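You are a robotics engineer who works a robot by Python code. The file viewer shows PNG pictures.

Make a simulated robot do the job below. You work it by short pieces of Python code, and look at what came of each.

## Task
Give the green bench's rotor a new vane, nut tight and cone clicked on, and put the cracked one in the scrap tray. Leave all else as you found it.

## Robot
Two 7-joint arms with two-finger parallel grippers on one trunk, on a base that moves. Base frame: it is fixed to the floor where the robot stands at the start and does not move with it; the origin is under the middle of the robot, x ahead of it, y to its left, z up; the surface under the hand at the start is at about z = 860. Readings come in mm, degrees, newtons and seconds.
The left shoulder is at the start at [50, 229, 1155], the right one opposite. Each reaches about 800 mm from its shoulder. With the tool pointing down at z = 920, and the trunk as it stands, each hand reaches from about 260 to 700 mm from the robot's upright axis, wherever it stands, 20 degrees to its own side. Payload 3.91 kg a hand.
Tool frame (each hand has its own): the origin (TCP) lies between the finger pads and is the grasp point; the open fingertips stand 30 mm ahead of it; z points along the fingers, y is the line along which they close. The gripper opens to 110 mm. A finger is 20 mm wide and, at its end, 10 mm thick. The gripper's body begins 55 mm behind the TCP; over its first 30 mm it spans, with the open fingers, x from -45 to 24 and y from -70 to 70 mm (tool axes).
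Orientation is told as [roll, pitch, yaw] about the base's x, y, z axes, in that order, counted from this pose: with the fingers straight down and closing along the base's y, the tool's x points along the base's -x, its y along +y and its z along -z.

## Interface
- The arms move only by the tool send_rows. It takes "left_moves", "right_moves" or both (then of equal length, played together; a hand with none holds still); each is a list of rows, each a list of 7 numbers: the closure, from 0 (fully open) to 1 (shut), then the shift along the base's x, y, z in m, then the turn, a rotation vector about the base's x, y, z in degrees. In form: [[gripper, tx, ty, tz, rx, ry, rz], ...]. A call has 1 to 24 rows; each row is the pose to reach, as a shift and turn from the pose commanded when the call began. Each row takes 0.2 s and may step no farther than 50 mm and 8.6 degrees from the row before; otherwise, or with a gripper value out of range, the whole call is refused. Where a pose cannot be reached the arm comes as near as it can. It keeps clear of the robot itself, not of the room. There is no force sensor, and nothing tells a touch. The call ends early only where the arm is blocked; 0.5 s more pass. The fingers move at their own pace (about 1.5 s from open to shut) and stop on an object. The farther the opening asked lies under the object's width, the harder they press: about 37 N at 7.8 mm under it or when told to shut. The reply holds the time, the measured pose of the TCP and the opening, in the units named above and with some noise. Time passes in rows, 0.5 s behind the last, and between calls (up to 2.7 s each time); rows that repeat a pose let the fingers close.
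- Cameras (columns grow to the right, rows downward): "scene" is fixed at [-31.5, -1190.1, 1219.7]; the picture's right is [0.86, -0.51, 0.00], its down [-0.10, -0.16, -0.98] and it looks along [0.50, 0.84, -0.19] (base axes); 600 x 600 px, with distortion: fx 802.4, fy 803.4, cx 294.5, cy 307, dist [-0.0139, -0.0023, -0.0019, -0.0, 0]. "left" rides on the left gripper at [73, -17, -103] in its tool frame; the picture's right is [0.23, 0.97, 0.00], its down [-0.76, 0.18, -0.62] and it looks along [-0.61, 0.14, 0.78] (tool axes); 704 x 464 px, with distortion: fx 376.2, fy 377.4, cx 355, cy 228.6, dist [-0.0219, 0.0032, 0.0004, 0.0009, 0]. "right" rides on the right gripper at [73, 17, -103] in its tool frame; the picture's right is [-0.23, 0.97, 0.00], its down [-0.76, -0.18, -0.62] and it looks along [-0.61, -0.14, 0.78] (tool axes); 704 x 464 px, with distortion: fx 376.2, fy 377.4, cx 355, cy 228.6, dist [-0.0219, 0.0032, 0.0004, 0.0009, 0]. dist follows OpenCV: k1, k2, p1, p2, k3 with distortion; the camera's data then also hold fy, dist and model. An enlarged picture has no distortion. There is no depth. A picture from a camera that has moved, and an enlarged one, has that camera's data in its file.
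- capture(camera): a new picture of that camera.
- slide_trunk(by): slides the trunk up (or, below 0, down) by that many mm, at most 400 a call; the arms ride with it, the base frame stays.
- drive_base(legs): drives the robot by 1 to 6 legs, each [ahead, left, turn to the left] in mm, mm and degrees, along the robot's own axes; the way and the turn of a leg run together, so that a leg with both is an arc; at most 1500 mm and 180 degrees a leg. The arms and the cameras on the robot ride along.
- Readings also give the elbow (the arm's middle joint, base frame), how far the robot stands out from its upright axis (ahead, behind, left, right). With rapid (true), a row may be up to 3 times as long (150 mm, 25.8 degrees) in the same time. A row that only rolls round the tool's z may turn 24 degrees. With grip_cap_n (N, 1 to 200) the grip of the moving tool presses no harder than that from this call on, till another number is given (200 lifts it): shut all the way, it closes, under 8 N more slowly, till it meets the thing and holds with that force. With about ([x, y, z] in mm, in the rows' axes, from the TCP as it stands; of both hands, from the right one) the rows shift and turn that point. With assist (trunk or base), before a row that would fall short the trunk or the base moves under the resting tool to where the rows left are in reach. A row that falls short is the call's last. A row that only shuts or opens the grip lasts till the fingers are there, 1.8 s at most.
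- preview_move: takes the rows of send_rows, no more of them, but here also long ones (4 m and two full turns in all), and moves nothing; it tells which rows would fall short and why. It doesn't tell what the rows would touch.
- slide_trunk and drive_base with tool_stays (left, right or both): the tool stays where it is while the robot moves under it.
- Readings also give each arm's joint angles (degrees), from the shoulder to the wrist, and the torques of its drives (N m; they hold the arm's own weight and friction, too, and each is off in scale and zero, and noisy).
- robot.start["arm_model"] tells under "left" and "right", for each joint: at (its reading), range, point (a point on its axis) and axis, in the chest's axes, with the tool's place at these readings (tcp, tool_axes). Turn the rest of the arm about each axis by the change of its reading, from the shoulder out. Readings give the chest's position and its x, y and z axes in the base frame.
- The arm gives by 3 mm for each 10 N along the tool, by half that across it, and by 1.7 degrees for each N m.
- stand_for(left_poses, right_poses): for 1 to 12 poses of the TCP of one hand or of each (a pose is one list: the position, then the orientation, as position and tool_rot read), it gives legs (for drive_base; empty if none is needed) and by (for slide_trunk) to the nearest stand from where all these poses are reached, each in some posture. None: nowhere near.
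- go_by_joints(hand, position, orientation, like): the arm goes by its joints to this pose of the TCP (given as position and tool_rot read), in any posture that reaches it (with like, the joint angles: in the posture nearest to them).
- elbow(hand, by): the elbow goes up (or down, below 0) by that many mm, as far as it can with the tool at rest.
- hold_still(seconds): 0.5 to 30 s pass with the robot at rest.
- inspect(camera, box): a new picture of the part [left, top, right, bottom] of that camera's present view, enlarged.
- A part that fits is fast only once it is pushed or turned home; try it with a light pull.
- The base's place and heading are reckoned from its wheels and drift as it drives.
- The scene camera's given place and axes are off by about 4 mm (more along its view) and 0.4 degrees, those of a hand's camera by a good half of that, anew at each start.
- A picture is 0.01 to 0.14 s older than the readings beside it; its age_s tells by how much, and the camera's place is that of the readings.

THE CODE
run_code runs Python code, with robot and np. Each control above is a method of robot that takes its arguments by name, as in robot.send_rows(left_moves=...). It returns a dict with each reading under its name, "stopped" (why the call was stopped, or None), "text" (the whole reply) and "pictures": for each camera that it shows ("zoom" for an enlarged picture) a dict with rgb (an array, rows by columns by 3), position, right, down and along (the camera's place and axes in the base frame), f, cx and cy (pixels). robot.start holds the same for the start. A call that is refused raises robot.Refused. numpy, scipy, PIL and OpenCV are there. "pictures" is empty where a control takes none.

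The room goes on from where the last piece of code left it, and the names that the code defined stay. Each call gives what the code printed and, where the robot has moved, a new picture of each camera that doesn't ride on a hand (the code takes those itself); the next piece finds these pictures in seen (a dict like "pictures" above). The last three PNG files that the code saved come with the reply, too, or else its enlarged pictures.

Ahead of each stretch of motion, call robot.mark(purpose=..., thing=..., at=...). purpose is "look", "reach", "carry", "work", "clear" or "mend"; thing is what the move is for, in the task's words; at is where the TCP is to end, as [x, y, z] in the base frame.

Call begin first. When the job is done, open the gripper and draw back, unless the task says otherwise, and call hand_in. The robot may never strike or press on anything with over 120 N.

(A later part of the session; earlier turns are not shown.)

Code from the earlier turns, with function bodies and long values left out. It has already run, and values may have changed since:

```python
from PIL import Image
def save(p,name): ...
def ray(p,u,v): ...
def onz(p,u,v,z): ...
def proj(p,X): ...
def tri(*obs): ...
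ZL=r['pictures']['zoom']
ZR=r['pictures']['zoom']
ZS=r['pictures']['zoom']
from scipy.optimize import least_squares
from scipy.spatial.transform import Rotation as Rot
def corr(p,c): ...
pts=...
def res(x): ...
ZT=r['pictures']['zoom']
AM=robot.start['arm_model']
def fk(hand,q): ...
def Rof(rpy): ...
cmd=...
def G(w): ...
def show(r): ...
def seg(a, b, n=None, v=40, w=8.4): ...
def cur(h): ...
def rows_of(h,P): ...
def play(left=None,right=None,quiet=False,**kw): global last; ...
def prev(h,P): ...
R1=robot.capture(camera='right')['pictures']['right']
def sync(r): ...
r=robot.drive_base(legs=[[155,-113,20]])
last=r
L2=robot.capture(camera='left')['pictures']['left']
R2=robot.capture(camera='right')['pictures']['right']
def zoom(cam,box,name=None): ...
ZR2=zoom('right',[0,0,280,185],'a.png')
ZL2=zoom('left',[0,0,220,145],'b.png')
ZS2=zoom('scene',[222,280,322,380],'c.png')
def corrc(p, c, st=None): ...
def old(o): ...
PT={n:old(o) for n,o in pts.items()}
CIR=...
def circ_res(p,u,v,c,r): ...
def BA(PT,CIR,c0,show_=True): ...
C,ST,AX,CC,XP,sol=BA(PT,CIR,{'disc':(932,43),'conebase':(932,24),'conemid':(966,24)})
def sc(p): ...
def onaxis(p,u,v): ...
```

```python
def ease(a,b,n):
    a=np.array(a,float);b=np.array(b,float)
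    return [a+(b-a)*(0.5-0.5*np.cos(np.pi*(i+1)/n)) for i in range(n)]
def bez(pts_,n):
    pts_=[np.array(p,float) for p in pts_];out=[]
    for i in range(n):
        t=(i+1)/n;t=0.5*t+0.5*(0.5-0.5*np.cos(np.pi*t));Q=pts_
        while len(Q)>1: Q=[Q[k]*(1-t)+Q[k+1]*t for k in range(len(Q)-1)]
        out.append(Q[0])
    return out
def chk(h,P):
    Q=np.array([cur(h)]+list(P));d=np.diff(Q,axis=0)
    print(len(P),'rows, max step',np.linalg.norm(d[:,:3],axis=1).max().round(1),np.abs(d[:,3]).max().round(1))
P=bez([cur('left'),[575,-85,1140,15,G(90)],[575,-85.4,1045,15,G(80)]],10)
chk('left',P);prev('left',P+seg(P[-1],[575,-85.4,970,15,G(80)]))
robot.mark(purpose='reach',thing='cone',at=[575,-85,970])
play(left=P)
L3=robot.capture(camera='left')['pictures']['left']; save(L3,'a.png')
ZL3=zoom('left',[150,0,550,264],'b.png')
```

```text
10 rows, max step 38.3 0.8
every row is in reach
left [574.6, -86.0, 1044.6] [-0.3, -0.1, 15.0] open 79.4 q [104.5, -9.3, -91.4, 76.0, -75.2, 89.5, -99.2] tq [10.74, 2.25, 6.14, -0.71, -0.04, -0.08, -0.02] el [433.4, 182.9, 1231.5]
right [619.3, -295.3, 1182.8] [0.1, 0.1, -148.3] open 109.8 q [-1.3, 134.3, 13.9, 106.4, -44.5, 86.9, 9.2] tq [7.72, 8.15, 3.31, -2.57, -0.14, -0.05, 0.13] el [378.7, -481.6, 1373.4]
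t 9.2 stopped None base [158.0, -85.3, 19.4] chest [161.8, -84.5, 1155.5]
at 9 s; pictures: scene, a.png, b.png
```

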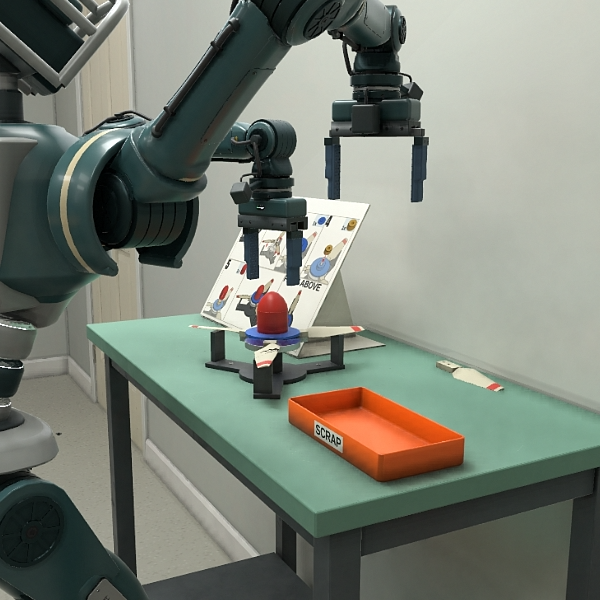

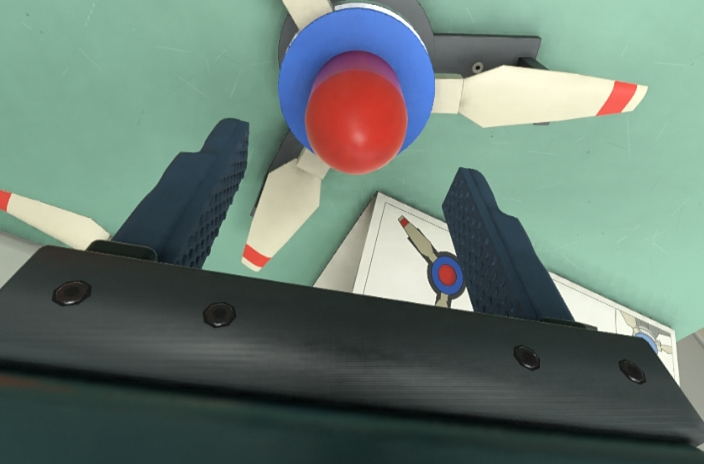

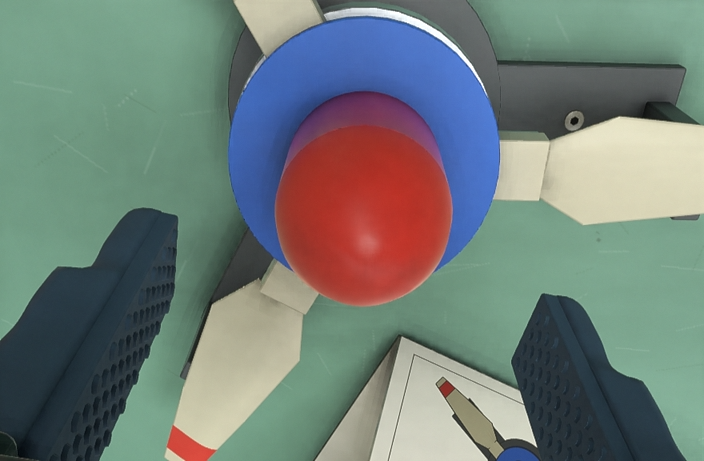

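```python
PT['s1']+=[('L',2,ZL3,574,121)]
PT['foot2']+=[('L',2,ZL3,686,65)]
CIR['disc']+=[('L',2,ZL3,u,v) for u,v in((229,152),(365,16),(499,160),(265,57),(465,59),(250,228),(476,232))]
CIR['conebase']+=[('L',2,ZL3,u,v) for u,v in((363,92),(320,105),(408,107))]
CIR['conemid']+=[('L',2,ZL3,u,v) for u,v in((363,125),(276,205),(452,208))]
C,ST,AX,CC,XP,sol=BA(PT,CIR,CC)
from PIL import ImageDraw
def circ(c,r,n=72):
    t=np.linspace(0,2*np.pi,n+1);return np.c_[c[0]+r*np.cos(t),c[1]+r*np.sin(t),np.full_like(t,c[2])]
def overlay(p,polys,name,scale=2):
    im=Image.fromarray(p['rgb']).resize((p['rgb'].shape[1]*scale,p['rgb'].shape[0]*scale),Image.LANCZOS);d=ImageDraw.Draw(im)
    for X in polys:
        E=(proj(p,X)+.5)*scale
        if len(E)==1: x,y=E[0];d.line([x-5,y,x+5,y],fill=(255,0,255));d.line([x,y-5,x,y+5],fill=(255,0,255))
        else: d.line([tuple(e) for e in E],fill=(255,255,0))
    im.save(name)
def tool(r,h): return np.array(r[h+'_position'],float),Rof(r[h+'_tool_rot'])
def fing(r,h):
    p,R=tool(r,h);w=r[h+'_opening']/2
    return [np.array([[10,s*w,0],[10,s*w,30],[-10,s*w,30],[-10,s*w,0]])@R.T+p for s in(1,-1)]
overlay(corrc(ZL3,C['L']),[circ([*AX,z],r_) for z,r_ in CC.values()]+fing(last,'left'),'a.png')
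```

```text
{'S': [-2.02, -1.06, -0.5, -0.06, -0.22, -0.32], 'L': [-1.62, -1.09, 1.03, -0.18, 0.1, -0.04], 'R': [-0.32, -0.25, -4.78, 0.06, 0.28, -0.16]} st [0.9  0.4  0.19] axis [574.9 -85.8] {'disc': [936.3, 43.6], 'conebase': [937.2, 24.1], 'conemid': [972.1, 24.6]}
{'s1': [537.0, -9.8, 871.1], 'cL': [422.8, 452.8, 857.3], 'cR': [374.9, -543.3, 857.3], 'ta': [476.3, -222.7, 922.1], 'tb': [489.6, -231.1, 925.1], 'lt': [491.5, 62.0, 926.5], 'red1': [484.9, -203.0, 923.0], 'red2': [503.4, -214.6, 927.9], 'foot1': [490.8, -178.3, 868.1], 'foot2': [500.7, 16.5, 866.8], 's2': [529.8, -156.8, 872.7], 's3': [659.3, -90.2, 872.2], 'ro1': [533.3, -128.8, 928.9], 'ro2': [551.5, -141.0, 932.4]}
rms 0.7907401607264848 3.6100399804445615
at 9 s; pictures: a.png
```

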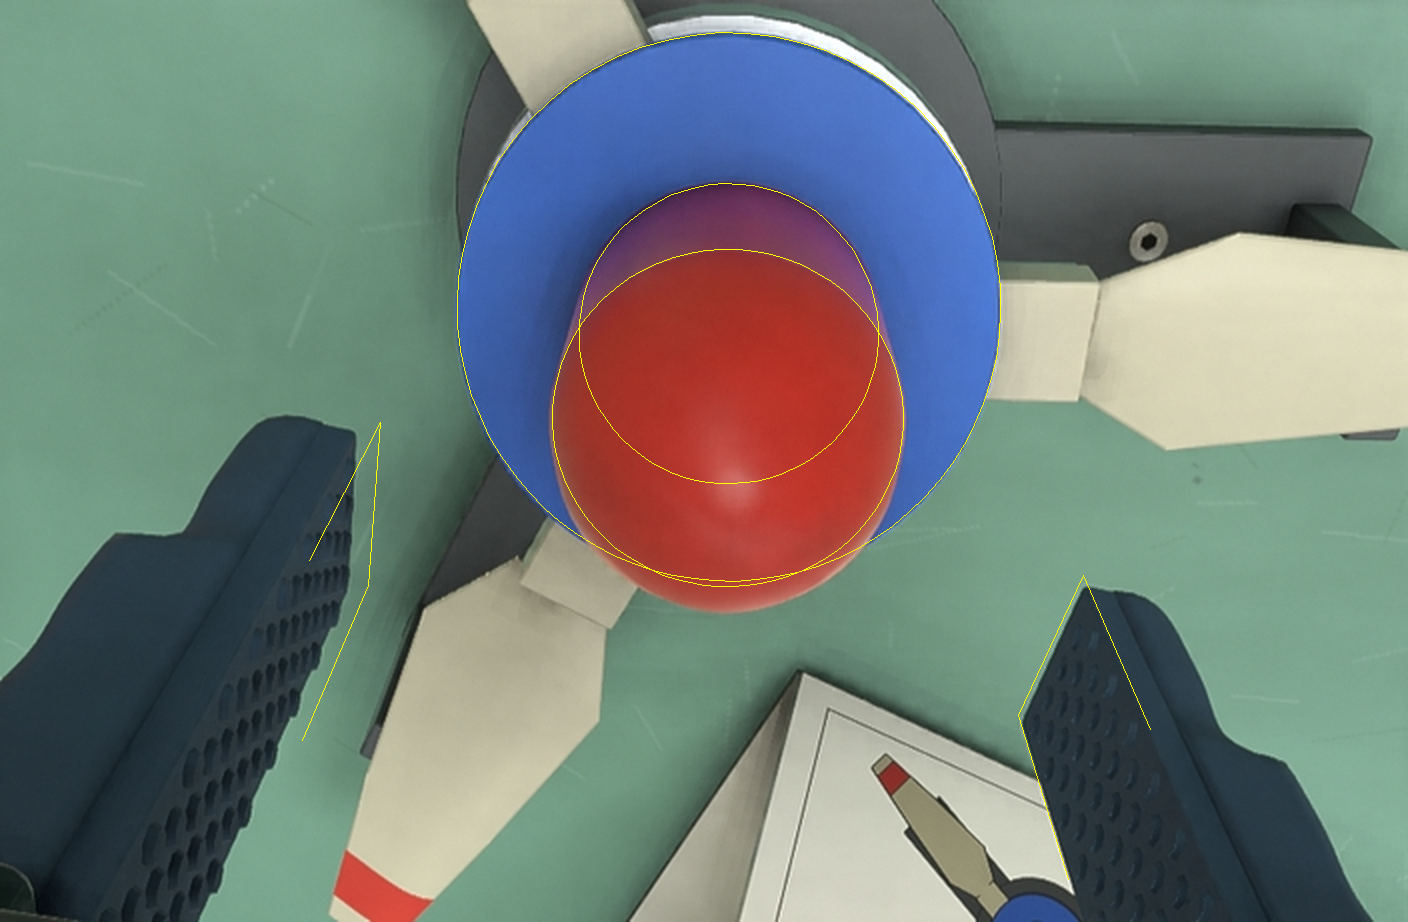

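```python
st3=last
FL1=zoom('left',[180,100,300,220]);FL2=zoom('left',[410,140,530,260])
FR1=zoom('right',[160,150,280,270]);FR2=zoom('right',[450,100,570,220])
FS=zoom('scene',[230,215,330,315],'c.png')
for p,n in((FL1,'a.png'),(FL2,'b.png')): save(p,n)
print(FL1['rgb'].shape)
```

```text
(461, 704, 3)
at 9 s; pictures: c.png, a.png, b.png
```

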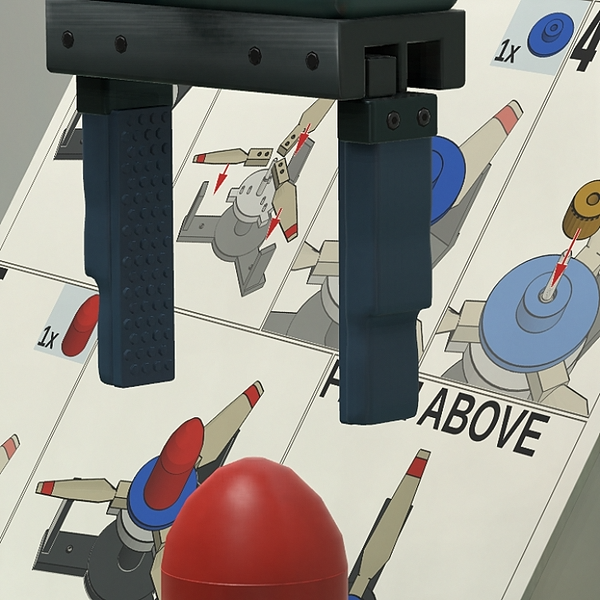

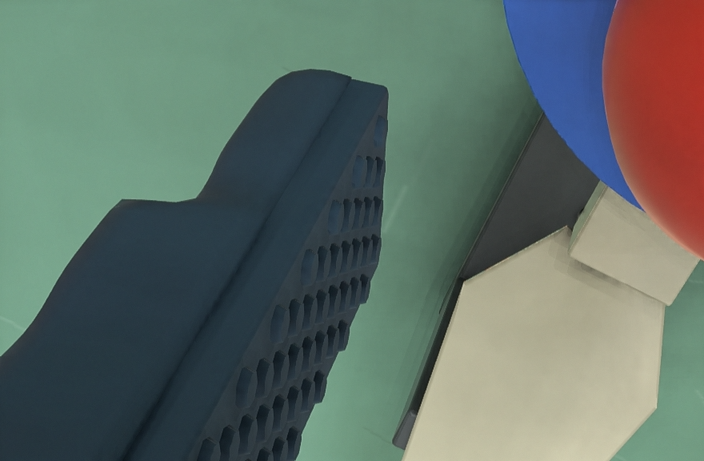

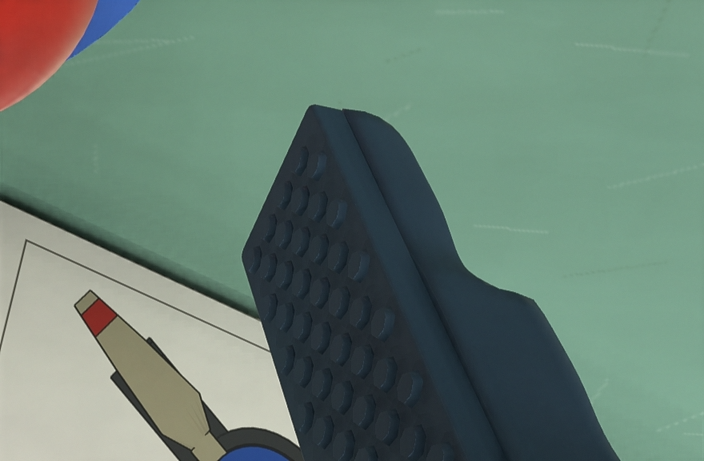

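```python
for p,n in((FR1,'a.png'),(FR2,'b.png')): save(p,n)
FS2=zoom('scene',[320,115,430,225],'c.png')
```

```text
at 9 s; pictures: a.png, b.png, c.png
```

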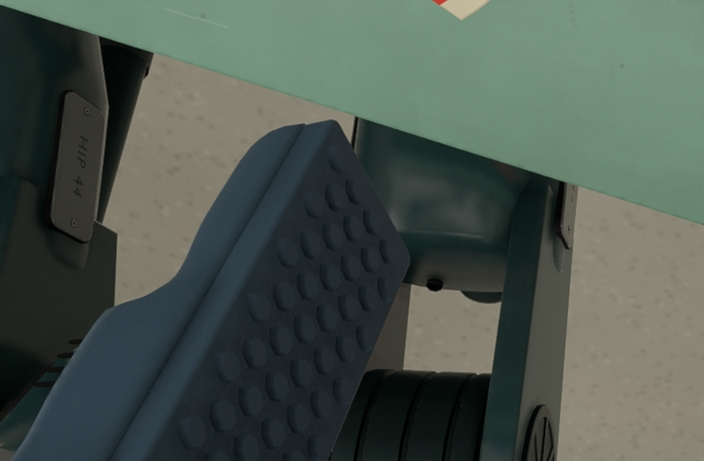

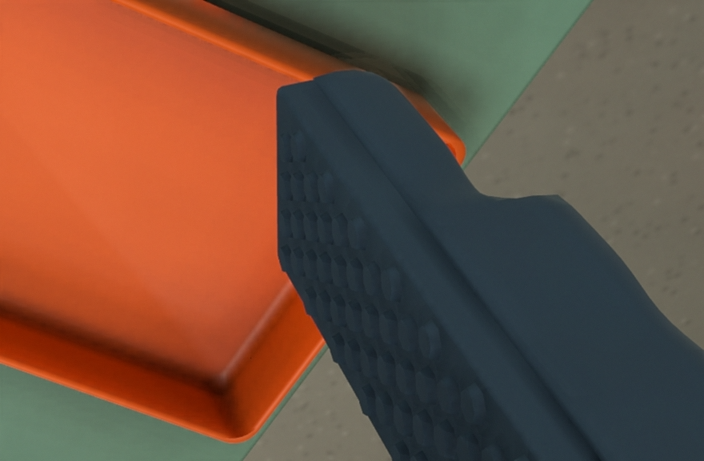

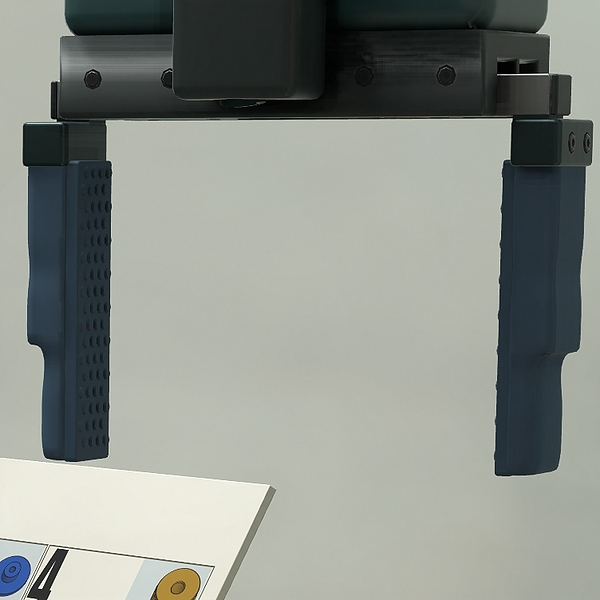

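```python
FING=[('L',FL1,st3,'left',1,-1,389,85),('L',FL1,st3,'left',-1,-1,378,270),('L',FL2,st3,'left',1,1,313,102),('L',FL2,st3,'left',-1,1,241,257),
('R',FR1,st3,'right',1,-1,335,117),('R',FR1,st3,'right',-1,-1,411,264),('R',FR2,st3,'right',1,1,276,87),('R',FR2,st3,'right',-1,1,279,262),
('S',FS,st3,'left',1,1,116,387),('S',FS,st3,'left',-1,1,173,381),('S',FS,st3,'left',1,-1,340,424),
('S',FS2,st3,'right',1,-1,75,461),('S',FS2,st3,'right',-1,-1,107,458),('S',FS2,st3,'right',1,1,504,476)][:13]
CAMT={'L':(np.array([73,-17,-103.]),),'R':(np.array([73,17,-103.]),)}
def BA(PT,CIR,c0,pr=True):
    names=list(PT);cn=list(CIR)
    X0=np.array([tri(*[o[2:] for o in PT[n]])[0] for n in names])
    def unpack(x): return {'S':x[:6],'L':x[6:12],'R':x[12:18]},x[18:21],x[21:23],x[23:26],x[26:26+2*len(cn)].reshape(-1,2),x[26+2*len(cn):].reshape(-1,3)
    def res(x):
        C,st,ax,fg,cc,X=unpack(x);e=[];cache={}
        def cp(c,s,p):
            if id(p) not in cache: cache[id(p)]=corrc(p,C[c],st if s==1 else None)
            return cache[id(p)]
        for c,p,r,h,sx,sy,u,v in FING:
            P_,R_=tool(r,h);Xi=P_+R_@[sx*fg[0],sy*(r[h+'_opening']/2+fg[1]),fg[2]]
            e+=list((proj(cp(c,1 if c=='S' else 2,p),Xi)[0]-[u,v])/3)
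        for n,Xi in zip(names,X):
            for c,s,p,u,v in PT[n]: e+=list((proj(cp(c,s,p),Xi)[0]-[u,v])/(1+p['f']/2000))
        for n,(z,r) in zip(cn,cc):
            for c,s,p,u,v in CIR[n]: e.append(circ_res(cp(c,s,p),u,v,[ax[0],ax[1],z],r)/(1+p['f']/2000))
        e+=list(C['S']/[3,3,5,.3,.3,.3])+list(C['L']/[1.5,1.5,1.5,.2,.2,.2])+list(C['R']/[1.5,1.5,1.5,.2,.2,.2])+list(st/[10,10,1])+list((fg-[10,.5,30])/[.5,.7,.7])
        e+=[(X[names.index('cL'),2]-X[names.index('cR'),2])/.5]
        return np.array(e)
    s=least_squares(res,np.r_[np.zeros(21),575,-86,10,.5,30,np.array([c0[n] for n in cn]).ravel(),X0.ravel()],loss='soft_l1')
    C,st,ax,fg,cc,X=unpack(s.x)
    print({k:v.round(2).tolist() for k,v in C.items()},'st',st.round(2),'axis',ax.round(1),'fg',fg.round(2),dict(zip(cn,cc.round(1).tolist())))
    if pr: print(dict(zip(names,X.round(1).tolist())));print('rms',np.sqrt((s.fun**2).mean()),np.abs(s.fun).max(),s.fun[:2*len(FING)].round(1))
    return C,st,ax,dict(zip(cn,cc)),dict(zip(names,X)),s
C,ST,AX,CC,XP,sol=BA(PT,CIR,CC)
for p in (L3,ZL3,FL1,FL2,FR1,FR2): print(p['position'],p['along'])
```

```text
{'S': [-2.86, -0.27, -1.38, -0.12, -0.15, -0.19], 'L': [-0.75, -2.67, 3.05, -0.35, 0.08, -0.02], 'R': [2.33, -2.3, -5.55, -0.14, -0.02, -0.17]} st [0.13 0.69 0.11] axis [575.2 -84.8] fg [ 9.92  0.8  29.65] {'disc': [933.5, 43.7], 'conebase': [934.6, 24.1], 'conemid': [969.3, 24.7]}
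{'s1': [537.4, -8.9, 868.6], 'cL': [423.7, 453.7, 855.4], 'cR': [372.8, -544.3, 855.4], 'ta': [475.8, -222.2, 919.8], 'tb': [489.2, -230.6, 922.7], 'lt': [491.9, 62.8, 924.1], 'red1': [484.6, -202.4, 920.6], 'red2': [503.1, -214.1, 925.4], 'foot1': [490.7, -177.5, 865.6], 'foot2': [501.1, 17.5, 864.4], 's2': [529.9, -156.1, 870.3], 's3': [660.1, -89.3, 869.1], 'ro1': [533.4, -127.9, 926.3], 'ro2': [551.8, -140.4, 929.9]}
rms 1.4200064987883456 12.982841892962378 [ 0.1 -0.4  0.2 -1.8  0.2  0.6  0.1  0.6 -0.  -0.3  0.4 -1.6  0.7  0.1
  0.   0.3  2.8  0.4  1.8 -0.3 -1.2 -0.6 13.  -1.3 -8.6  1.1]
[ 508.8 -118.8 1147.7] [ 0.5532  0.2894 -0.7811]
[ 508.8 -118.8 1147.7] [ 0.5532  0.2894 -0.7811]
[ 508.8 -118.8 1147.7] [ 0.5532  0.2894 -0.7811]
[ 508.8 -118.8 1147.7] [ 0.5532  0.2894 -0.7811]
[ 688.6 -271.7 1283.9] [-0.5907 -0.1958 -0.7828]
[ 688.6 -271.7 1283.9] [-0.5907 -0.1958 -0.7828]
at 9 s; pictures: none, as the robot has not moved
```

```python
FING[11]=('S',FS2,st3,'right',-1,-1,75,461);FING[12]=('S',FS2,st3,'right',1,-1,107,458)
C,ST,AX,CC,XP,sol=BA(PT,CIR,CC)
print(cmd['left'],last['left_position'])
```

```text
{'S': [-1.56, -0.9, -3.36, -0.16, -0.19, 0.01], 'L': [-0.91, -2.7, 2.9, -0.36, 0.13, -0.02], 'R': [2.25, -2.31, -5.65, -0.14, 0.01, -0.16]} st [0.08 0.04 0.17] axis [575.3 -84.8] fg [ 9.95  0.87 29.7 ] {'disc': [933.3, 43.7], 'conebase': [934.4, 24.2], 'conemid': [969.2, 24.7]}
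{'s1': [537.2, -8.9, 868.6], 'cL': [423.2, 454.5, 855.1], 'cR': [373.3, -544.8, 855.1], 'ta': [475.9, -222.3, 919.7], 'tb': [489.4, -230.7, 922.6], 'lt': [491.5, 62.7, 924.4], 'red1': [484.7, -202.5, 920.5], 'red2': [503.3, -214.3, 925.3], 'foot1': [490.8, -177.5, 865.6], 'foot2': [500.9, 17.6, 864.5], 's2': [530.0, -156.2, 870.1], 's3': [660.3, -89.3, 868.6], 'ro1': [533.5, -128.0, 926.2], 'ro2': [551.9, -140.5, 929.7]}
rms 0.8675602690530442 3.7660447476543912 [ 0.1 -0.5  0.2 -1.8  0.3  0.6  0.2  0.6 -0.1 -0.3  0.4 -1.5  0.7  0.
  0.1  0.3  2.3  0.6  1.4 -0.2 -1.8 -0.6  0.4  0.1  0.7 -0.3]
{'p': array([ 575. ,  -85.4, 1045. ]), 'yaw': 15.0, 'g': 0.2727272727272727} [574.6, -86.0, 1044.6]
at 9 s; pictures: none, as the robot has not moved
```

```python
P=ease(cur('left'),[575.6,-84.5,970,15,G(60)],5)
P+=[np.r_[P[-1][:4],1.0]]
r=play(left=P); cone_grip=r
ZL4=zoom('left',[150,0,550,264],'a.png')
ZS4=zoom('scene',[222,265,322,365],'b.png')
```

```text
left [576.7, -84.5, 970.4] [-0.1, 0.2, 15.0] open 48.8 q [97.6, -9.5, -97.5, 77.7, -80.5, 83.1, -98.2] tq [11.35, 0.89, 6.32, -0.39, 0.0, 0.03, -0.04] el [441.2, 182.8, 1190.9]
right [619.3, -295.3, 1182.8] [0.1, 0.1, -148.3] open 109.8 q [-1.3, 134.3, 13.9, 106.4, -44.5, 86.9, 9.2] tq [7.59, 8.27, 3.42, -2.29, -0.12, -0.06, 0.11] el [378.7, -481.6, 1373.4]
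t 11.6 stopped None base [158.0, -85.3, 19.4] chest [161.9, -84.5, 1155.5]
at 12 s; pictures: scene, a.png, b.png
```

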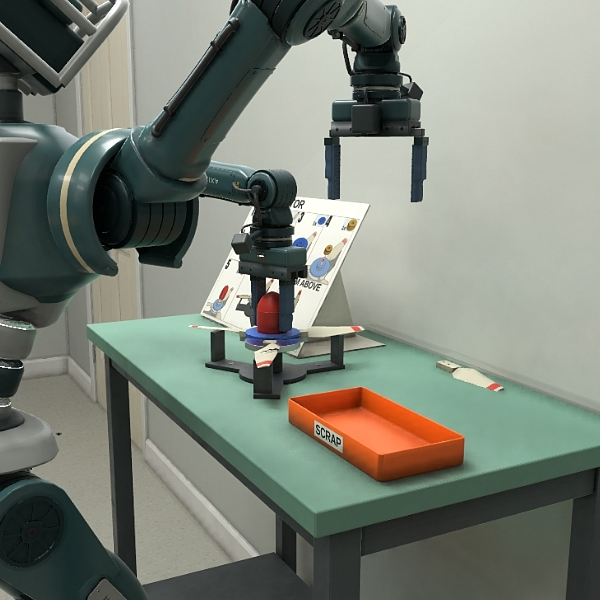

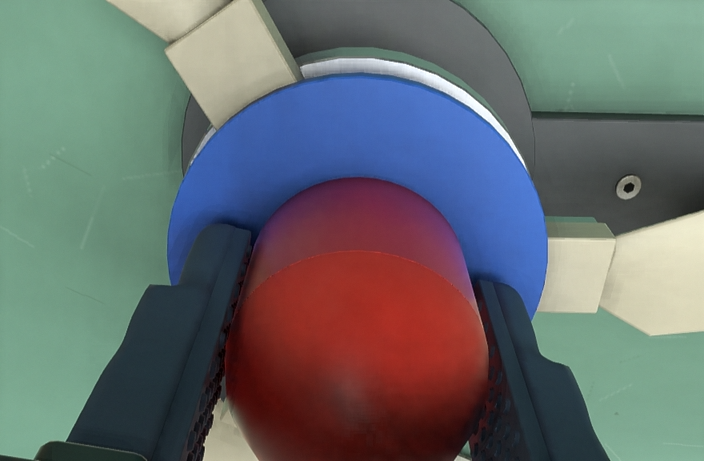

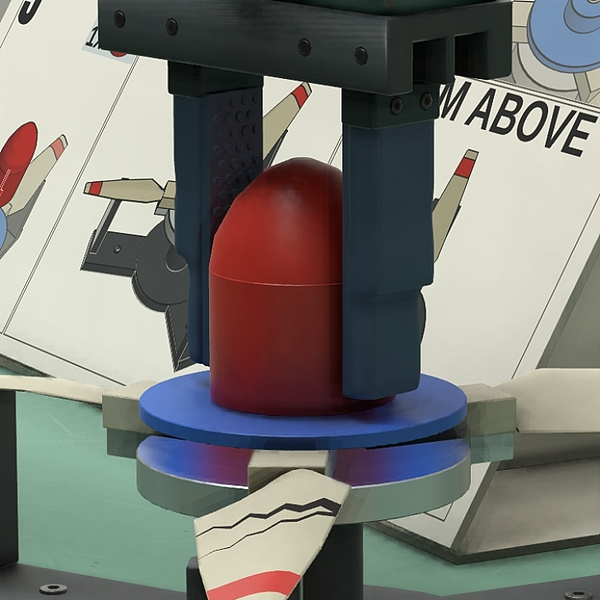

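```python
robot.mark(purpose='work',thing='cone (pull off)',at=[575.6,-84.5,1050])
c=cur('left');P=seg(c,c+[0,0,18,0,0],6)
r=play(left=P)
ZL5=zoom('left',[150,0,550,264],'a.png')
ZS5=zoom('scene',[222,265,322,365],'b.png')
```

```text
left [576.0, -84.6, 987.0] [-0.1, 0.2, 15.0] open 48.8 q [99.1, -9.5, -95.9, 77.2, -79.3, 84.8, -98.6] tq [11.72, 0.67, 6.44, -0.47, 0.05, 0.07, -0.07] el [439.2, 180.2, 1200.8]
right [619.3, -295.3, 1182.7] [0.1, 0.1, -148.3] open 109.8 q [-1.3, 134.3, 13.9, 106.4, -44.5, 86.9, 9.2] tq [7.56, 7.81, 3.49, -2.33, -0.12, -0.08, 0.09] el [378.7, -481.6, 1373.4]
t 13.1 stopped None base [158.0, -85.3, 19.4] chest [161.9, -84.5, 1155.5]
at 13 s; pictures: scene, a.png, b.png
```

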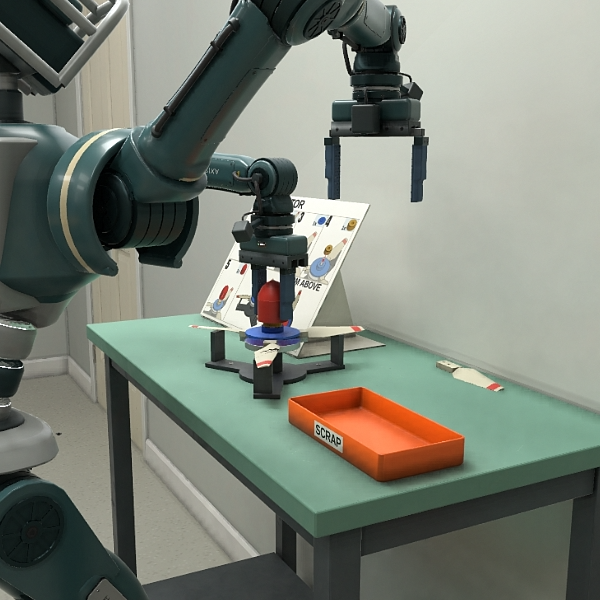

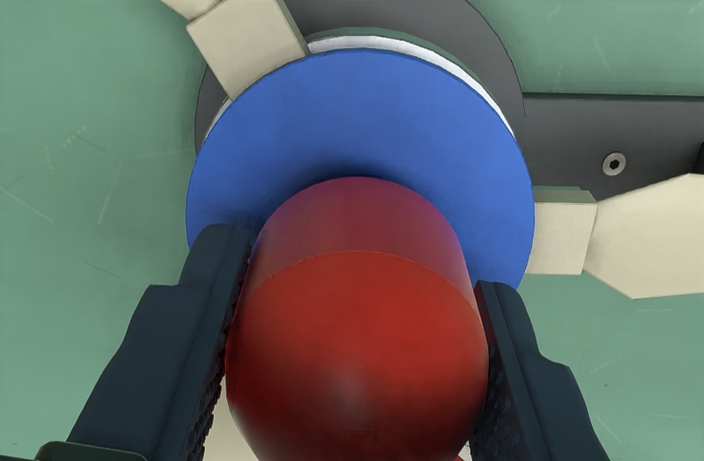

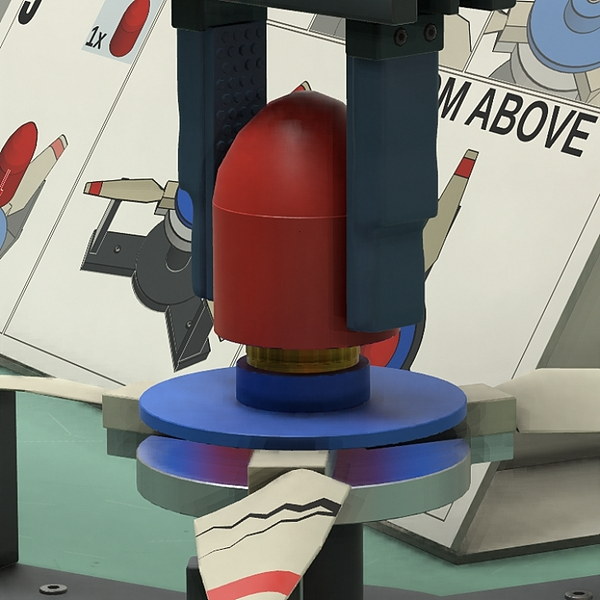

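```python
c=cur('left')
PL=seg(c,[575.6,-84.5,1045,15,1],3)
PL+=bez([PL[-1],[575.6,-84.5,1080,15,1],[540,20,1080,15,1],[500,160,1075,15,1]],10)
c=cur('right')
PR=[]
for i in range(18):
    t=(i+1)/18;s=0.5-0.5*np.cos(np.pi*t);s2=s**1.5
    PR.append(np.array([c[0]+(575.3-c[0])*s2,c[1]+(-84.8-c[1])*s2,c[2]+(1040-c[2])*s**2,c[3]+(-270-c[3])*t,G(110-55*t)]))
chk('left',PL);chk('right',PR)
prev('left',PL)
prev('right',PR+[np.array([575.3,-84.8,978,-270,.5])]+[np.array([575.3,-84.8,978,-270-8*k,.5]) for k in range(1,6)])
```

```text
13 rows, max step 41.7 0.0
18 rows, max step 26.8 6.8
every row is in reach
right hand would fall short: row 12, 13, 14, 15, 16, 17, 18, 19, 20, 21, 22, 23, 24 (row 12: the arm would meet the other arm; short by 11.0 mm and 3.0 degrees; the last pose is in reach with the trunk moved by -300.0 mm; with assist the robot looks for a place from which the rows are in reach)
at 13 s; pictures: scene
```

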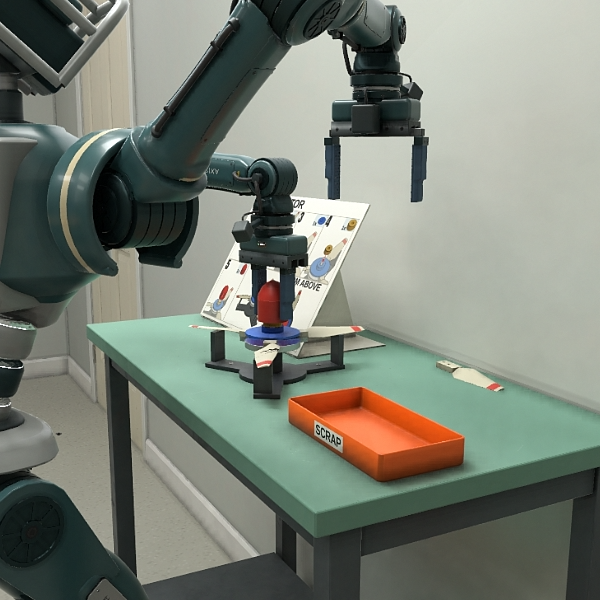

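```python
PRx=PR+[np.array([575.3,-84.8,978,-270,.5])]+[np.array([575.3,-84.8,978,-270-8*k,.5]) for k in range(1,6)]
PLx=PL+[PL[-1]]*(len(PRx)-len(PL))
print(robot.preview_move(left_moves=rows_of('left',PLx),right_moves=rows_of('right',PRx))['text'])
```

```text
right hand would fall short: row 19, 20, 21, 22, 23, 24 (row 19: joint 2, 7 at its end (1 is at the shoulder); short by 53.0 mm and 1.0 degrees; the last pose is in reach with the trunk moved by -300.0 mm; with assist the robot looks for a place from which the rows are in reach)
at 13 s; pictures: scene
```

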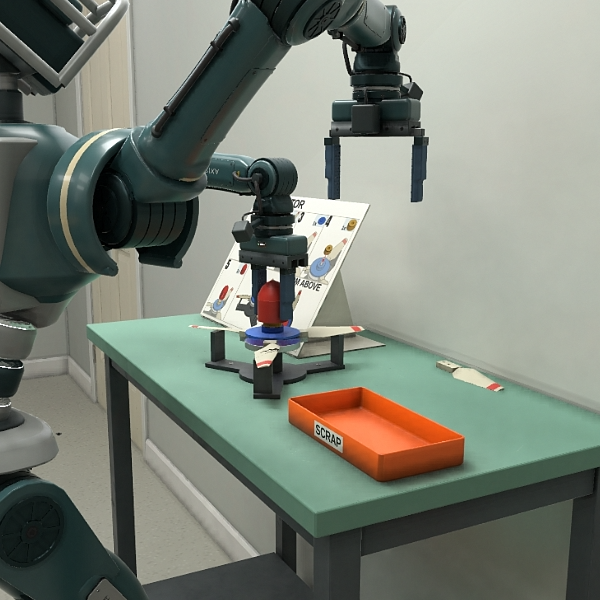

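```python
robot.mark(purpose='carry',thing='cone (held aside)',at=[500,160,1075])
r=play(left=PL)
def chestT(r): return np.array(r['chest position']),np.array(r['chest axes']).T
def fkw(h,q,r=None):
    o,A=chestT(r or last);p,R,P=fk(h,q);return o+A@p,A@R,o+P@A.T
def ik(h,p,yaw,q0,elz=None,wq=1e-3):
    Rt=Rof([0,0,yaw]);rg=np.array(AM[h]['range'])
    def f(q):
        pp,R,P=fkw(h,q);e=list(pp-p)+list(np.degrees(Rot.from_matrix(R@Rt.T).as_rotvec())*3)+list((q-q0)*wq)
        if elz is not None: e.append((P[3,2]-elz)*.1)
        return e
    s=least_squares(f,np.clip(q0,rg[:,0]+.1,rg[:,1]-.1),bounds=(rg[:,0],rg[:,1]));return s.x,np.linalg.norm(s.fun[:6]),fkw(h,s.x)[2][3]
print(fkw('right',last['right_joint angles'])[0],last['right_position'])
for nm,p,yaw in(('pre',[575,-85,1080],-250),('nut',[575,-85,975],-250),('vane',[550,-121,952],-125),('vane',[550,-121,952],55),('tray',[535,-380,905],-90),('spare',[860,-195,888],-94),('spare',[860,-195,888],86)):
    for elz in(1150,1230,1300):
        best=min((ik('right',np.array(p),yaw,np.array([100,30,s3,100,s5,85,j7]),elz) for s3 in(90,) for s5 in(75,-75) for j7 in(-120,0,120)),key=lambda t:t[1])
        print(nm,yaw,elz,best[0].round(),round(best[1],1),best[2].round())
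ZS6=zoom('scene',[232,280,312,360],'a.png')
```

```text
left [501.0, 161.4, 1074.9] [-0.1, 0.2, 15.0] open 48.8 q [106.8, 37.0, -89.2, 109.7, -73.4, 95.7, -110.7] tq [10.59, -1.3, 6.3, -0.75, 0.0, 0.09, 0.02] el [313.2, 391.1, 1230.6]
right [619.4, -295.3, 1182.8] [0.1, 0.1, -148.3] open 109.8 q [-1.3, 134.3, 14.0, 106.3, -44.4, 87.0, 9.2] tq [7.12, 8.5, 3.24, -2.44, -0.18, -0.13, 0.1] el [380.5, -480.4, 1374.2]
t 16.2 stopped None base [158.0, -85.3, 19.4] chest [162.6, -83.2, 1155.1]
[ 618.53116114 -294.27055394 1183.49528038] [619.4, -295.3, 1182.8]
pre -250 1150 [145. -23. 147. 103.  52.  85.  46.] 107.1 [ 417. -118. 1384.]
pre -250 1230 [146. -23. 147. 103.  52.  85.  45.] 107.1 [ 416. -118. 1384.]
pre -250 1300 [146. -23. 147. 103.  52.  84.  45.] 107.1 [ 416. -119. 1385.]
nut -250 1150 [131. -23. 147. 108.  65.  74.  33.] 110.0 [ 466. -101. 1332.]
nut -250 1230 [131. -23. 147. 108.  65.  74.  33.] 110.0 [ 465. -101. 1332.]
nut -250 1300 [131. -23. 147. 108.  65.  74.  33.] 110.0 [ 465. -101. 1333.]
vane -125 1150 [ 133.  -23.  147.  122.   72.   66. -107.] 97.1 [ 461. -103. 1338.]
vane -125 1230 [ 133.  -23.  147.  122.   72.   66. -107.] 97.1 [ 460. -103. 1339.]
vane -125 1300 [ 133.  -23.  147.  122.   72.   66. -108.] 97.1 [ 460. -103. 1340.]
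vane 55 1150 [ 133.  -23.  147.  122. -108.  -66. -107.] 97.1 [ 461. -103. 1338.]
vane 55 1230 [ 133.  -23.  147.  122. -108.  -66. -107.] 97.1 [ 460. -103. 1339.]
vane 55 1300 [ 133.  -23.  147.  122. -108.  -66. -107.] 97.1 [ 460. -103. 1340.]
tray -90 1150 [ 92. -23. 105. 134. -81. -78.  -2.] 0.6 [ 528.  -87. 1159.]
tray -90 1230 [106. -18. 117. 134. -86. -64.  -4.] 0.0 [ 534. -111. 1230.]
tray -90 1300 [120.  -9. 128. 134. -92. -47.  -4.] 0.0 [ 532. -160. 1300.]
spare -94 1150 [ 91.  -8. 114.  41.  71.  75. -97.] 0.0 [ 570. -158. 1150.]
spare -94 1230 [100.  -0. 147.  42.  36.  65. -90.] 0.8 [ 580. -188. 1191.]
spare -94 1300 [100.  -1. 147.  43.  37.  64. -90.] 2.2 [ 579. -187. 1193.]
spare 86 1150 [ 91.  -8. 114.  41.  71.  75.  83.] 0.0 [ 570. -158. 1150.]
spare 86 1230 [100.  -0. 147.  42.  36.  65.  90.] 0.8 [ 580. -188. 1191.]
spare 86 1300 [100.  -1. 147.  43.  37.  64.  90.] 2.2 [ 579. -187. 1193.]
at 16 s; pictures: scene, a.png
```

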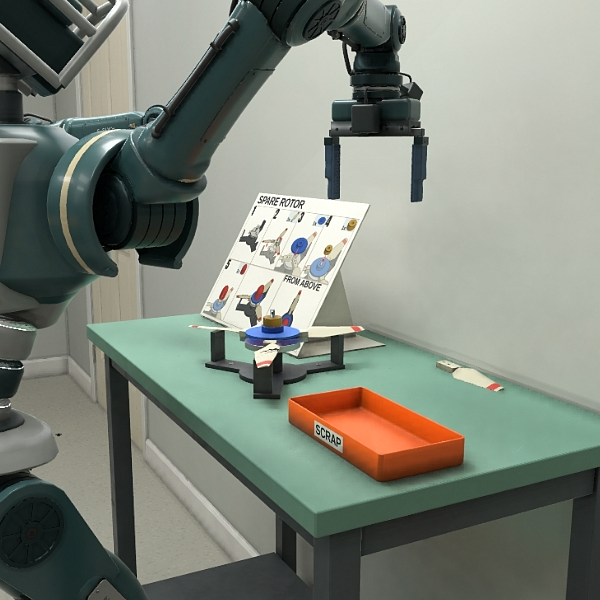

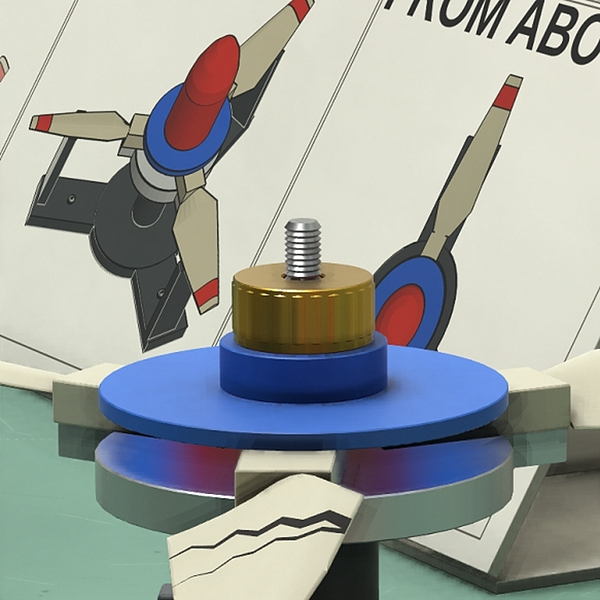

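```python
p=sc(ZS6);k=np.linalg.norm(np.r_[AX,950]-p['position'])/p['f']
for nm,u,v in(('stud top',302,221),('nut top',303,278),('nut bot',303,339),('boss top',303,341),('boss bot',303,385),('disc top',303,388),('hub top',303,462)): print(nm,onaxis(p,u,v).round(1))
print('dia stud',35*k,'nut',143*k,'boss',167*k,'disc',410*k)
for nm,p,yaw in(('pre',[575,-85,1080],-250),('nut',[575,-85,975],-250),('vane',[550,-121,952],-125),('vane',[550,-121,952],55),('tray',[535,-380,905],-90),('spare',[860,-195,888],-94),('spare',[860,-195,888],86)):
    for elz in(1150,1230,1300):
        best=min((ik('right',np.array(p),yaw,np.array([100,30,-90,100,s5,85,j7]),elz) for s5 in(-75,) for j7 in(-120,0,120)),key=lambda t:t[1])
        print(nm,yaw,elz,best[0].round(),round(best[1],1),best[2].round())
```

```text
stud top [575.2 -84.7 969.8]
nut top [575.3 -84.8 957.3]
nut bot [575.2 -84.8 943.9]
boss top [575.2 -84.8 943.5]
boss bot [575.2 -84.7 933.8]
disc top [575.2 -84.7 933.1]
hub top [575.1 -84.7 916.8]
dia stud 7.514563162009197 nut 30.70235806192329 boss 35.85520137301531 disc 88.02773989782202
pre -250 1150 [ 87.  37. -64. 113. -82. 113. 167.] 0.0 [ 587. -360. 1150.]
pre -250 1230 [108.  41. -89. 113. -73.  97. 163.] 0.0 [ 570. -383. 1230.]
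pre -250 1300 [ 126.   39. -111.  113.  -63.   83.  157.] 0.0 [ 542. -382. 1300.]
nut -250 1150 [ 89.  42. -86. 118. -90.  93. 165.] 0.0 [ 579. -385. 1150.]
nut -250 1230 [ 109.   40. -110.  118.  -80.   77.  163.] 0.0 [ 572. -378. 1230.]
nut -250 1300 [ 125.   33. -129.  118.  -70.   62.  159.] 0.0 [ 552. -353. 1300.]
vane -125 1150 [ 89.  50. -91. 127. -92.  89.  41.] 0.0 [ 564. -421. 1150.]
vane -125 1230 [ 111.   46. -117.  127.  -84.   73.   41.] 0.0 [ 560. -408. 1230.]
vane -125 1300 [ 128.   37. -136.  127.  -76.   57.   38.] 0.0 [ 544. -377. 1300.]
vane 55 1150 [  89.   50.  -91.  127.  -92.   89. -139.] 0.0 [ 564. -421. 1150.]
vane 55 1230 [ 111.   46. -117.  127.  -84.   73. -139.] 0.0 [ 560. -408. 1230.]
vane 55 1300 [ 128.   37. -136.  127.  -76.   57. -142.] 0.0 [ 544. -377. 1300.]
tray -90 1150 [  90.  105. -104.  134. -100.   80.  -41.] 0.0 [ 327. -590. 1150.]
tray -90 1230 [ 33. 108. -57. 134. -94.  64. -39.] 0.0 [ 352. -577. 1230.]
tray -90 1300 [  4. 120. -37. 134. -88.  47. -38.] 0.0 [ 383. -539. 1300.]
spare -94 1150 [  91.   29. -115.   41.  -71.   75.  -58.] 0.0 [ 595. -317. 1150.]
spare -94 1230 [ 100.   23. -147.   42.  -40.   66.  -64.] 0.8 [ 595. -289. 1187.]
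spare -94 1300 [ 100.   23. -147.   43.  -41.   65.  -63.] 2.0 [ 595. -291. 1189.]
spare 86 1150 [  91.   29. -115.   41.  -71.   75.  122.] 0.0 [ 595. -317. 1150.]
spare 86 1230 [ 100.   23. -147.   42.  -40.   66.  116.] 0.8 [ 595. -289. 1187.]
spare 86 1300 [ 100.   23. -147.   43.  -41.   65.  117.] 2.0 [ 595. -291. 1189.]
at 16 s; pictures: none, as the robot has not moved
```

```python
q0=np.array(last['right_joint angles'])
q1,e,el=ik('right',np.array([575.3,-84.8,1060]),-248,np.array([108,41,-89,113,-73,97,160]),1235)
print(q1.round(1),e,el)
for t in np.linspace(0,1,11):
    p,R,P=fkw('right',q0+(q1-q0)*t);print(round(t,1),p.round(),R[:,2].round(2),'el',P[3].round(),'wr',P[5].round())
```

```text
[109.4  41.6 -94.3 114.7 -73.3  91.8 160.3] 3.371063833508502e-06 [ 568.18615228 -384.96448613 1234.99969651]
0.0 [ 619. -294. 1183.] [-0.  0. -1.] el [ 382. -480. 1375.] wr [ 619. -295. 1373.]
0.1 [ 616. -341. 1170.] [ 0.01  0.13 -0.99] el [ 360. -525. 1335.] wr [ 614. -365. 1358.]
0.2 [ 614. -364. 1142.] [ 0.    0.25 -0.97] el [ 353. -556. 1286.] wr [ 613. -412. 1326.]
0.3 [ 614. -361. 1109.] [-0.03  0.36 -0.93] el [ 360. -573. 1235.] wr [ 620. -430. 1286.]
0.4 [ 616. -335. 1081.] [-0.08  0.45 -0.89] el [ 382. -576. 1188.] wr [ 632. -420. 1250.]
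0.5 [ 618. -292. 1061.] [-0.15  0.49 -0.86] el [ 416. -565. 1153.] wr [ 646. -385. 1224.]
0.6 [ 616. -240. 1051.] [-0.21  0.47 -0.86] el [ 457. -541. 1134.] wr [ 656. -330. 1214.]
0.7 [ 608. -187. 1050.] [-0.24  0.41 -0.88] el [ 498. -509. 1134.] wr [ 654. -265. 1217.]
0.8 [ 596. -141. 1052.] [-0.23  0.3  -0.93] el [ 534. -470. 1153.] wr [ 639. -198. 1228.]
0.9 [ 583. -106. 1056.] [-0.15  0.16 -0.98] el [ 559. -428. 1188.] wr [ 611. -136. 1241.]
1.0 [ 575.  -85. 1060.] [ 0. -0. -1.] el [ 568. -385. 1235.] wr [ 575.  -85. 1250.]
at 16 s; pictures: none, as the robot has not moved
```

```python
robot.mark(purpose='reach',thing='nut',at=[575.3,-84.8,975])
r=robot.go_by_joints(hand='right',position=[575.3,-84.8,1050],orientation=[0,0,-248+360],like=[float(x) for x in q1]);last=r
print(r['text'])
cmd['right']={'p':np.array([575.3,-84.8,1050]),'yaw':-248.,'g':0.}
R7=robot.capture(camera='right')['pictures']['right']; save(R7,'a.png'); st7=r
ZR7=zoom('right',[220,0,480,172],'b.png')
```

```text
time_s: 20.2
left_position: [501.0, 161.1, 1074.8]
left_tool_rot: [0.0, 0.2, 15.0]
left_opening: 48.8
left_joint angles: [107.4, 36.9, -90.1, 109.7, -73.1, 95.0, -110.8]
left_joint torques: [10.33, -0.08, 6.39, -0.8, -0.02, 0.01, -0.06]
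left_elbow: [308.5, 392.7, 1233.0]
right_position: [575.1, -84.9, 1049.5]
right_tool_rot: [-0.2, -0.1, 112.1]
right_opening: 109.8
right_joint angles: [106.8, 41.7, -93.2, 115.2, -75.4, 91.9, 160.7]
right_joint torques: [13.92, -0.18, 4.45, -0.37, -0.17, 0.06, 0.07]
right_elbow: [571.4, -386.2, 1224.9]
trunk travel left (down, up): [-374.0, 129.0]
robot x, y, heading: [158.0, -85.3, 19.4]
stands out: [460.0, 295.0, 456.0, 480.0]
chest position: [162.6, -84.5, 1154.9]
chest axes: [[0.9427, 0.3336, 0.0], [-0.3336, 0.9427, -0.0002], [0.0, 0.0002, 1.0]]
at 20 s; pictures: scene, a.png, b.png
```

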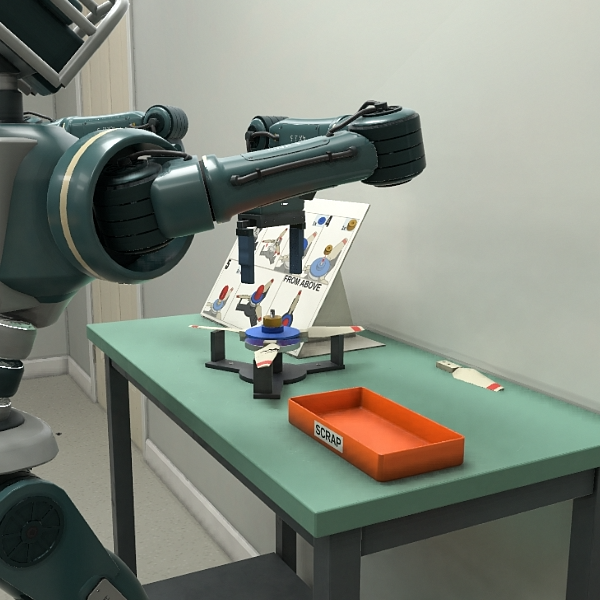

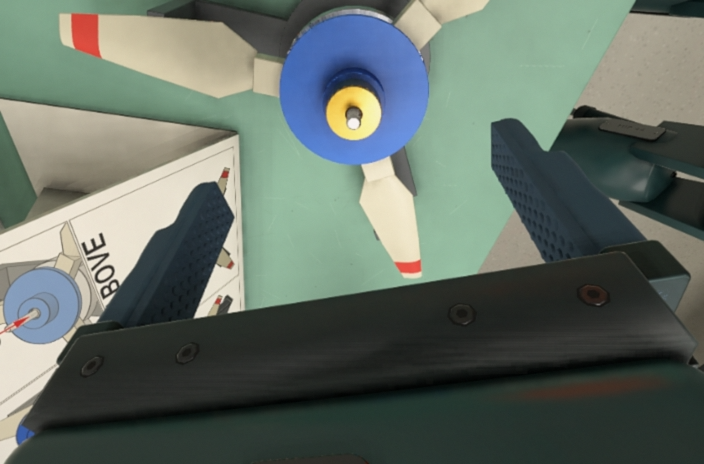

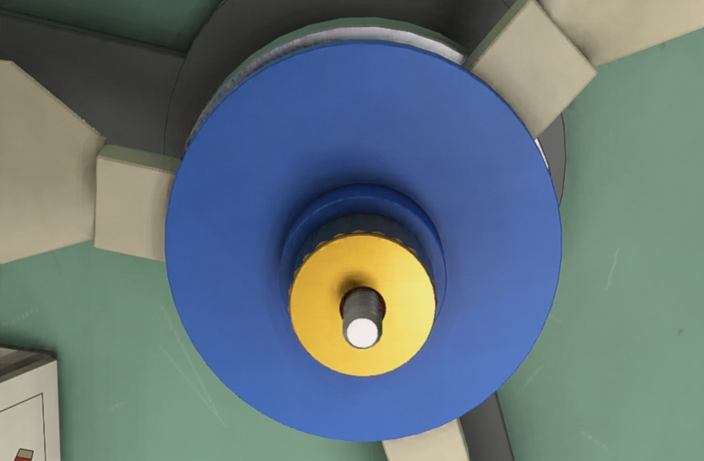

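```python
CIR['disc']+=[('R',2,ZR7,u,v) for u,v in((165,241),(562,241),(363,41),(363,441),(222,101),(505,101),(223,383),(503,383))]
CIR['nuttop']=[('R',2,ZR7,u,v) for u,v in((289,305),(436,305),(362,234),(362,376))]+[('S',1,ZS6,u,v) for u,v in((234,278),(372,278),(303,292))]
CC['nuttop']=np.array([957,15])
PT['stud']=[('R',2,ZR7,362,333),('S',1,ZS6,302,221)]
PT['ro1']+=[('R',2,ZR7,597,73),('L',2,ZL4,207,26)][:1]
C,ST,AX,CC,XP,sol=BA(PT,CIR,CC)
overlay(corrc(ZR7,C['R']),[circ([*AX,CC[n][0]],CC[n][1]) for n in('disc','nuttop')]+[np.r_[AX,970]],'a.png')
```

```text
{'S': [-0.46, -1.7, -1.12, -0.19, -0.28, -0.02], 'L': [-0.77, -2.21, 2.75, -0.1, 0.05, -0.1], 'R': [1.5, -2.24, -4.28, -0.08, 0.14, -0.32]} st [ 0.92 -0.24  0.22] axis [574.5 -85.6] fg [ 9.92  0.81 29.76] {'disc': [934.0, 43.7], 'conebase': [934.9, 24.0], 'conemid': [969.7, 24.5], 'nuttop': [957.9, 14.8]}
{'s1': [536.5, -9.8, 869.1], 'cL': [422.0, 451.7, 855.9], 'cR': [375.3, -544.0, 855.8], 'ta': [476.1, -222.8, 920.3], 'tb': [489.6, -231.1, 923.2], 'lt': [490.9, 61.9, 924.8], 'red1': [484.7, -203.2, 921.2], 'red2': [503.3, -214.8, 926.0], 'foot1': [490.5, -178.4, 866.4], 'foot2': [500.3, 16.6, 864.8], 's2': [529.5, -156.8, 870.8], 's3': [659.2, -90.4, 869.5], 'ro1': [533.6, -129.8, 927.7], 'ro2': [551.4, -141.0, 930.3], 'stud': [574.4, -85.6, 970.3]}
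rms 0.912792420188051 3.868741673830146 [ 1.1  0.1  1.  -1.4  0.2  1.4  0.2  1.3 -0.2 -1.1  0.2 -2.   3.9 -0.4
  2.7  0.3  2.6  0.8  1.7 -0.  -1.7 -0.3  0.5  0.2  0.9 -0.3]
at 20 s; pictures: a.png
```

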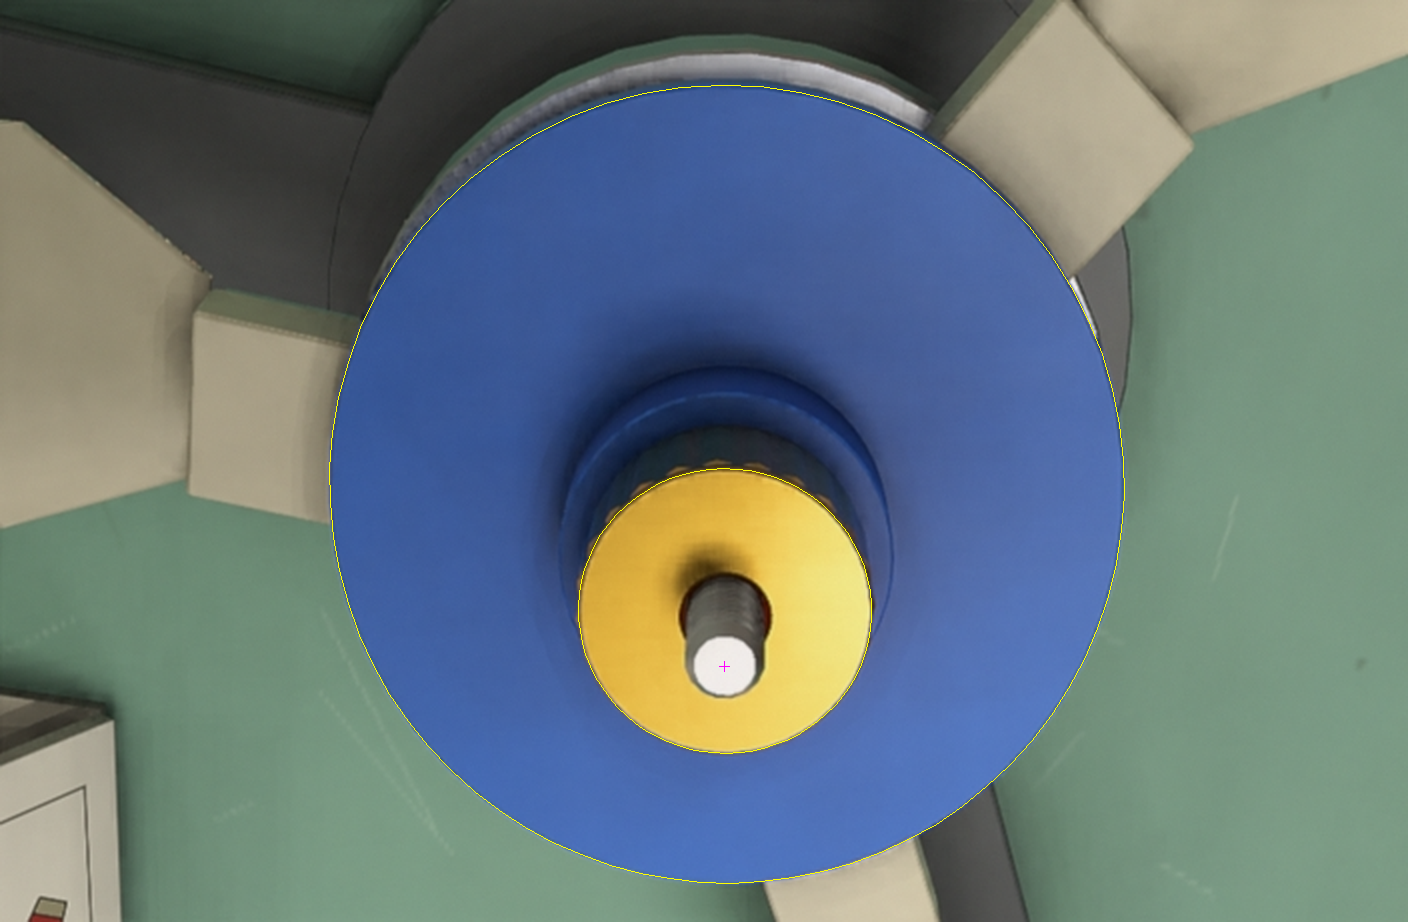

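```python
HUB=np.array([574.8,-85.4])
P=ease(cur('right'),[*HUB,976.8,-252,G(42)],6)
P+=[np.r_[P[-1][:4],1.0]]
r=play(right=P); nut_grip=r
print([l for l in r['text'].split('\n') if 'allow' in l])
ZR8=zoom('right',[220,60,480,232],'a.png')
ZS8=zoom('scene',[242,290,302,350],'b.png')
```

```text
left [501.3, 161.1, 1074.7] [-0.1, 0.3, 15.0] open 48.8 q [107.4, 36.9, -90.1, 109.7, -73.1, 95.0, -110.8] tq [10.6, -1.02, 6.5, -0.98, 0.04, 0.03, -0.05] el [308.5, 392.7, 1233.0]
right [576.4, -85.8, 975.6] [0.0, 0.1, 107.9] open 28.5 q [99.1, 42.2, -98.4, 117.6, -85.2, 85.0, 166.3] tq [13.53, -1.38, 4.18, 0.28, 0.54, 0.16, 0.07] el [578.6, -386.7, 1191.5]
t 22.2 stopped None base [158.0, -85.3, 19.4] chest [163.0, -84.6, 1154.9]
["right joints allow a turn about the tool's z of: [0.0, -330.0]"]
at 22 s; pictures: scene, a.png, b.png
```

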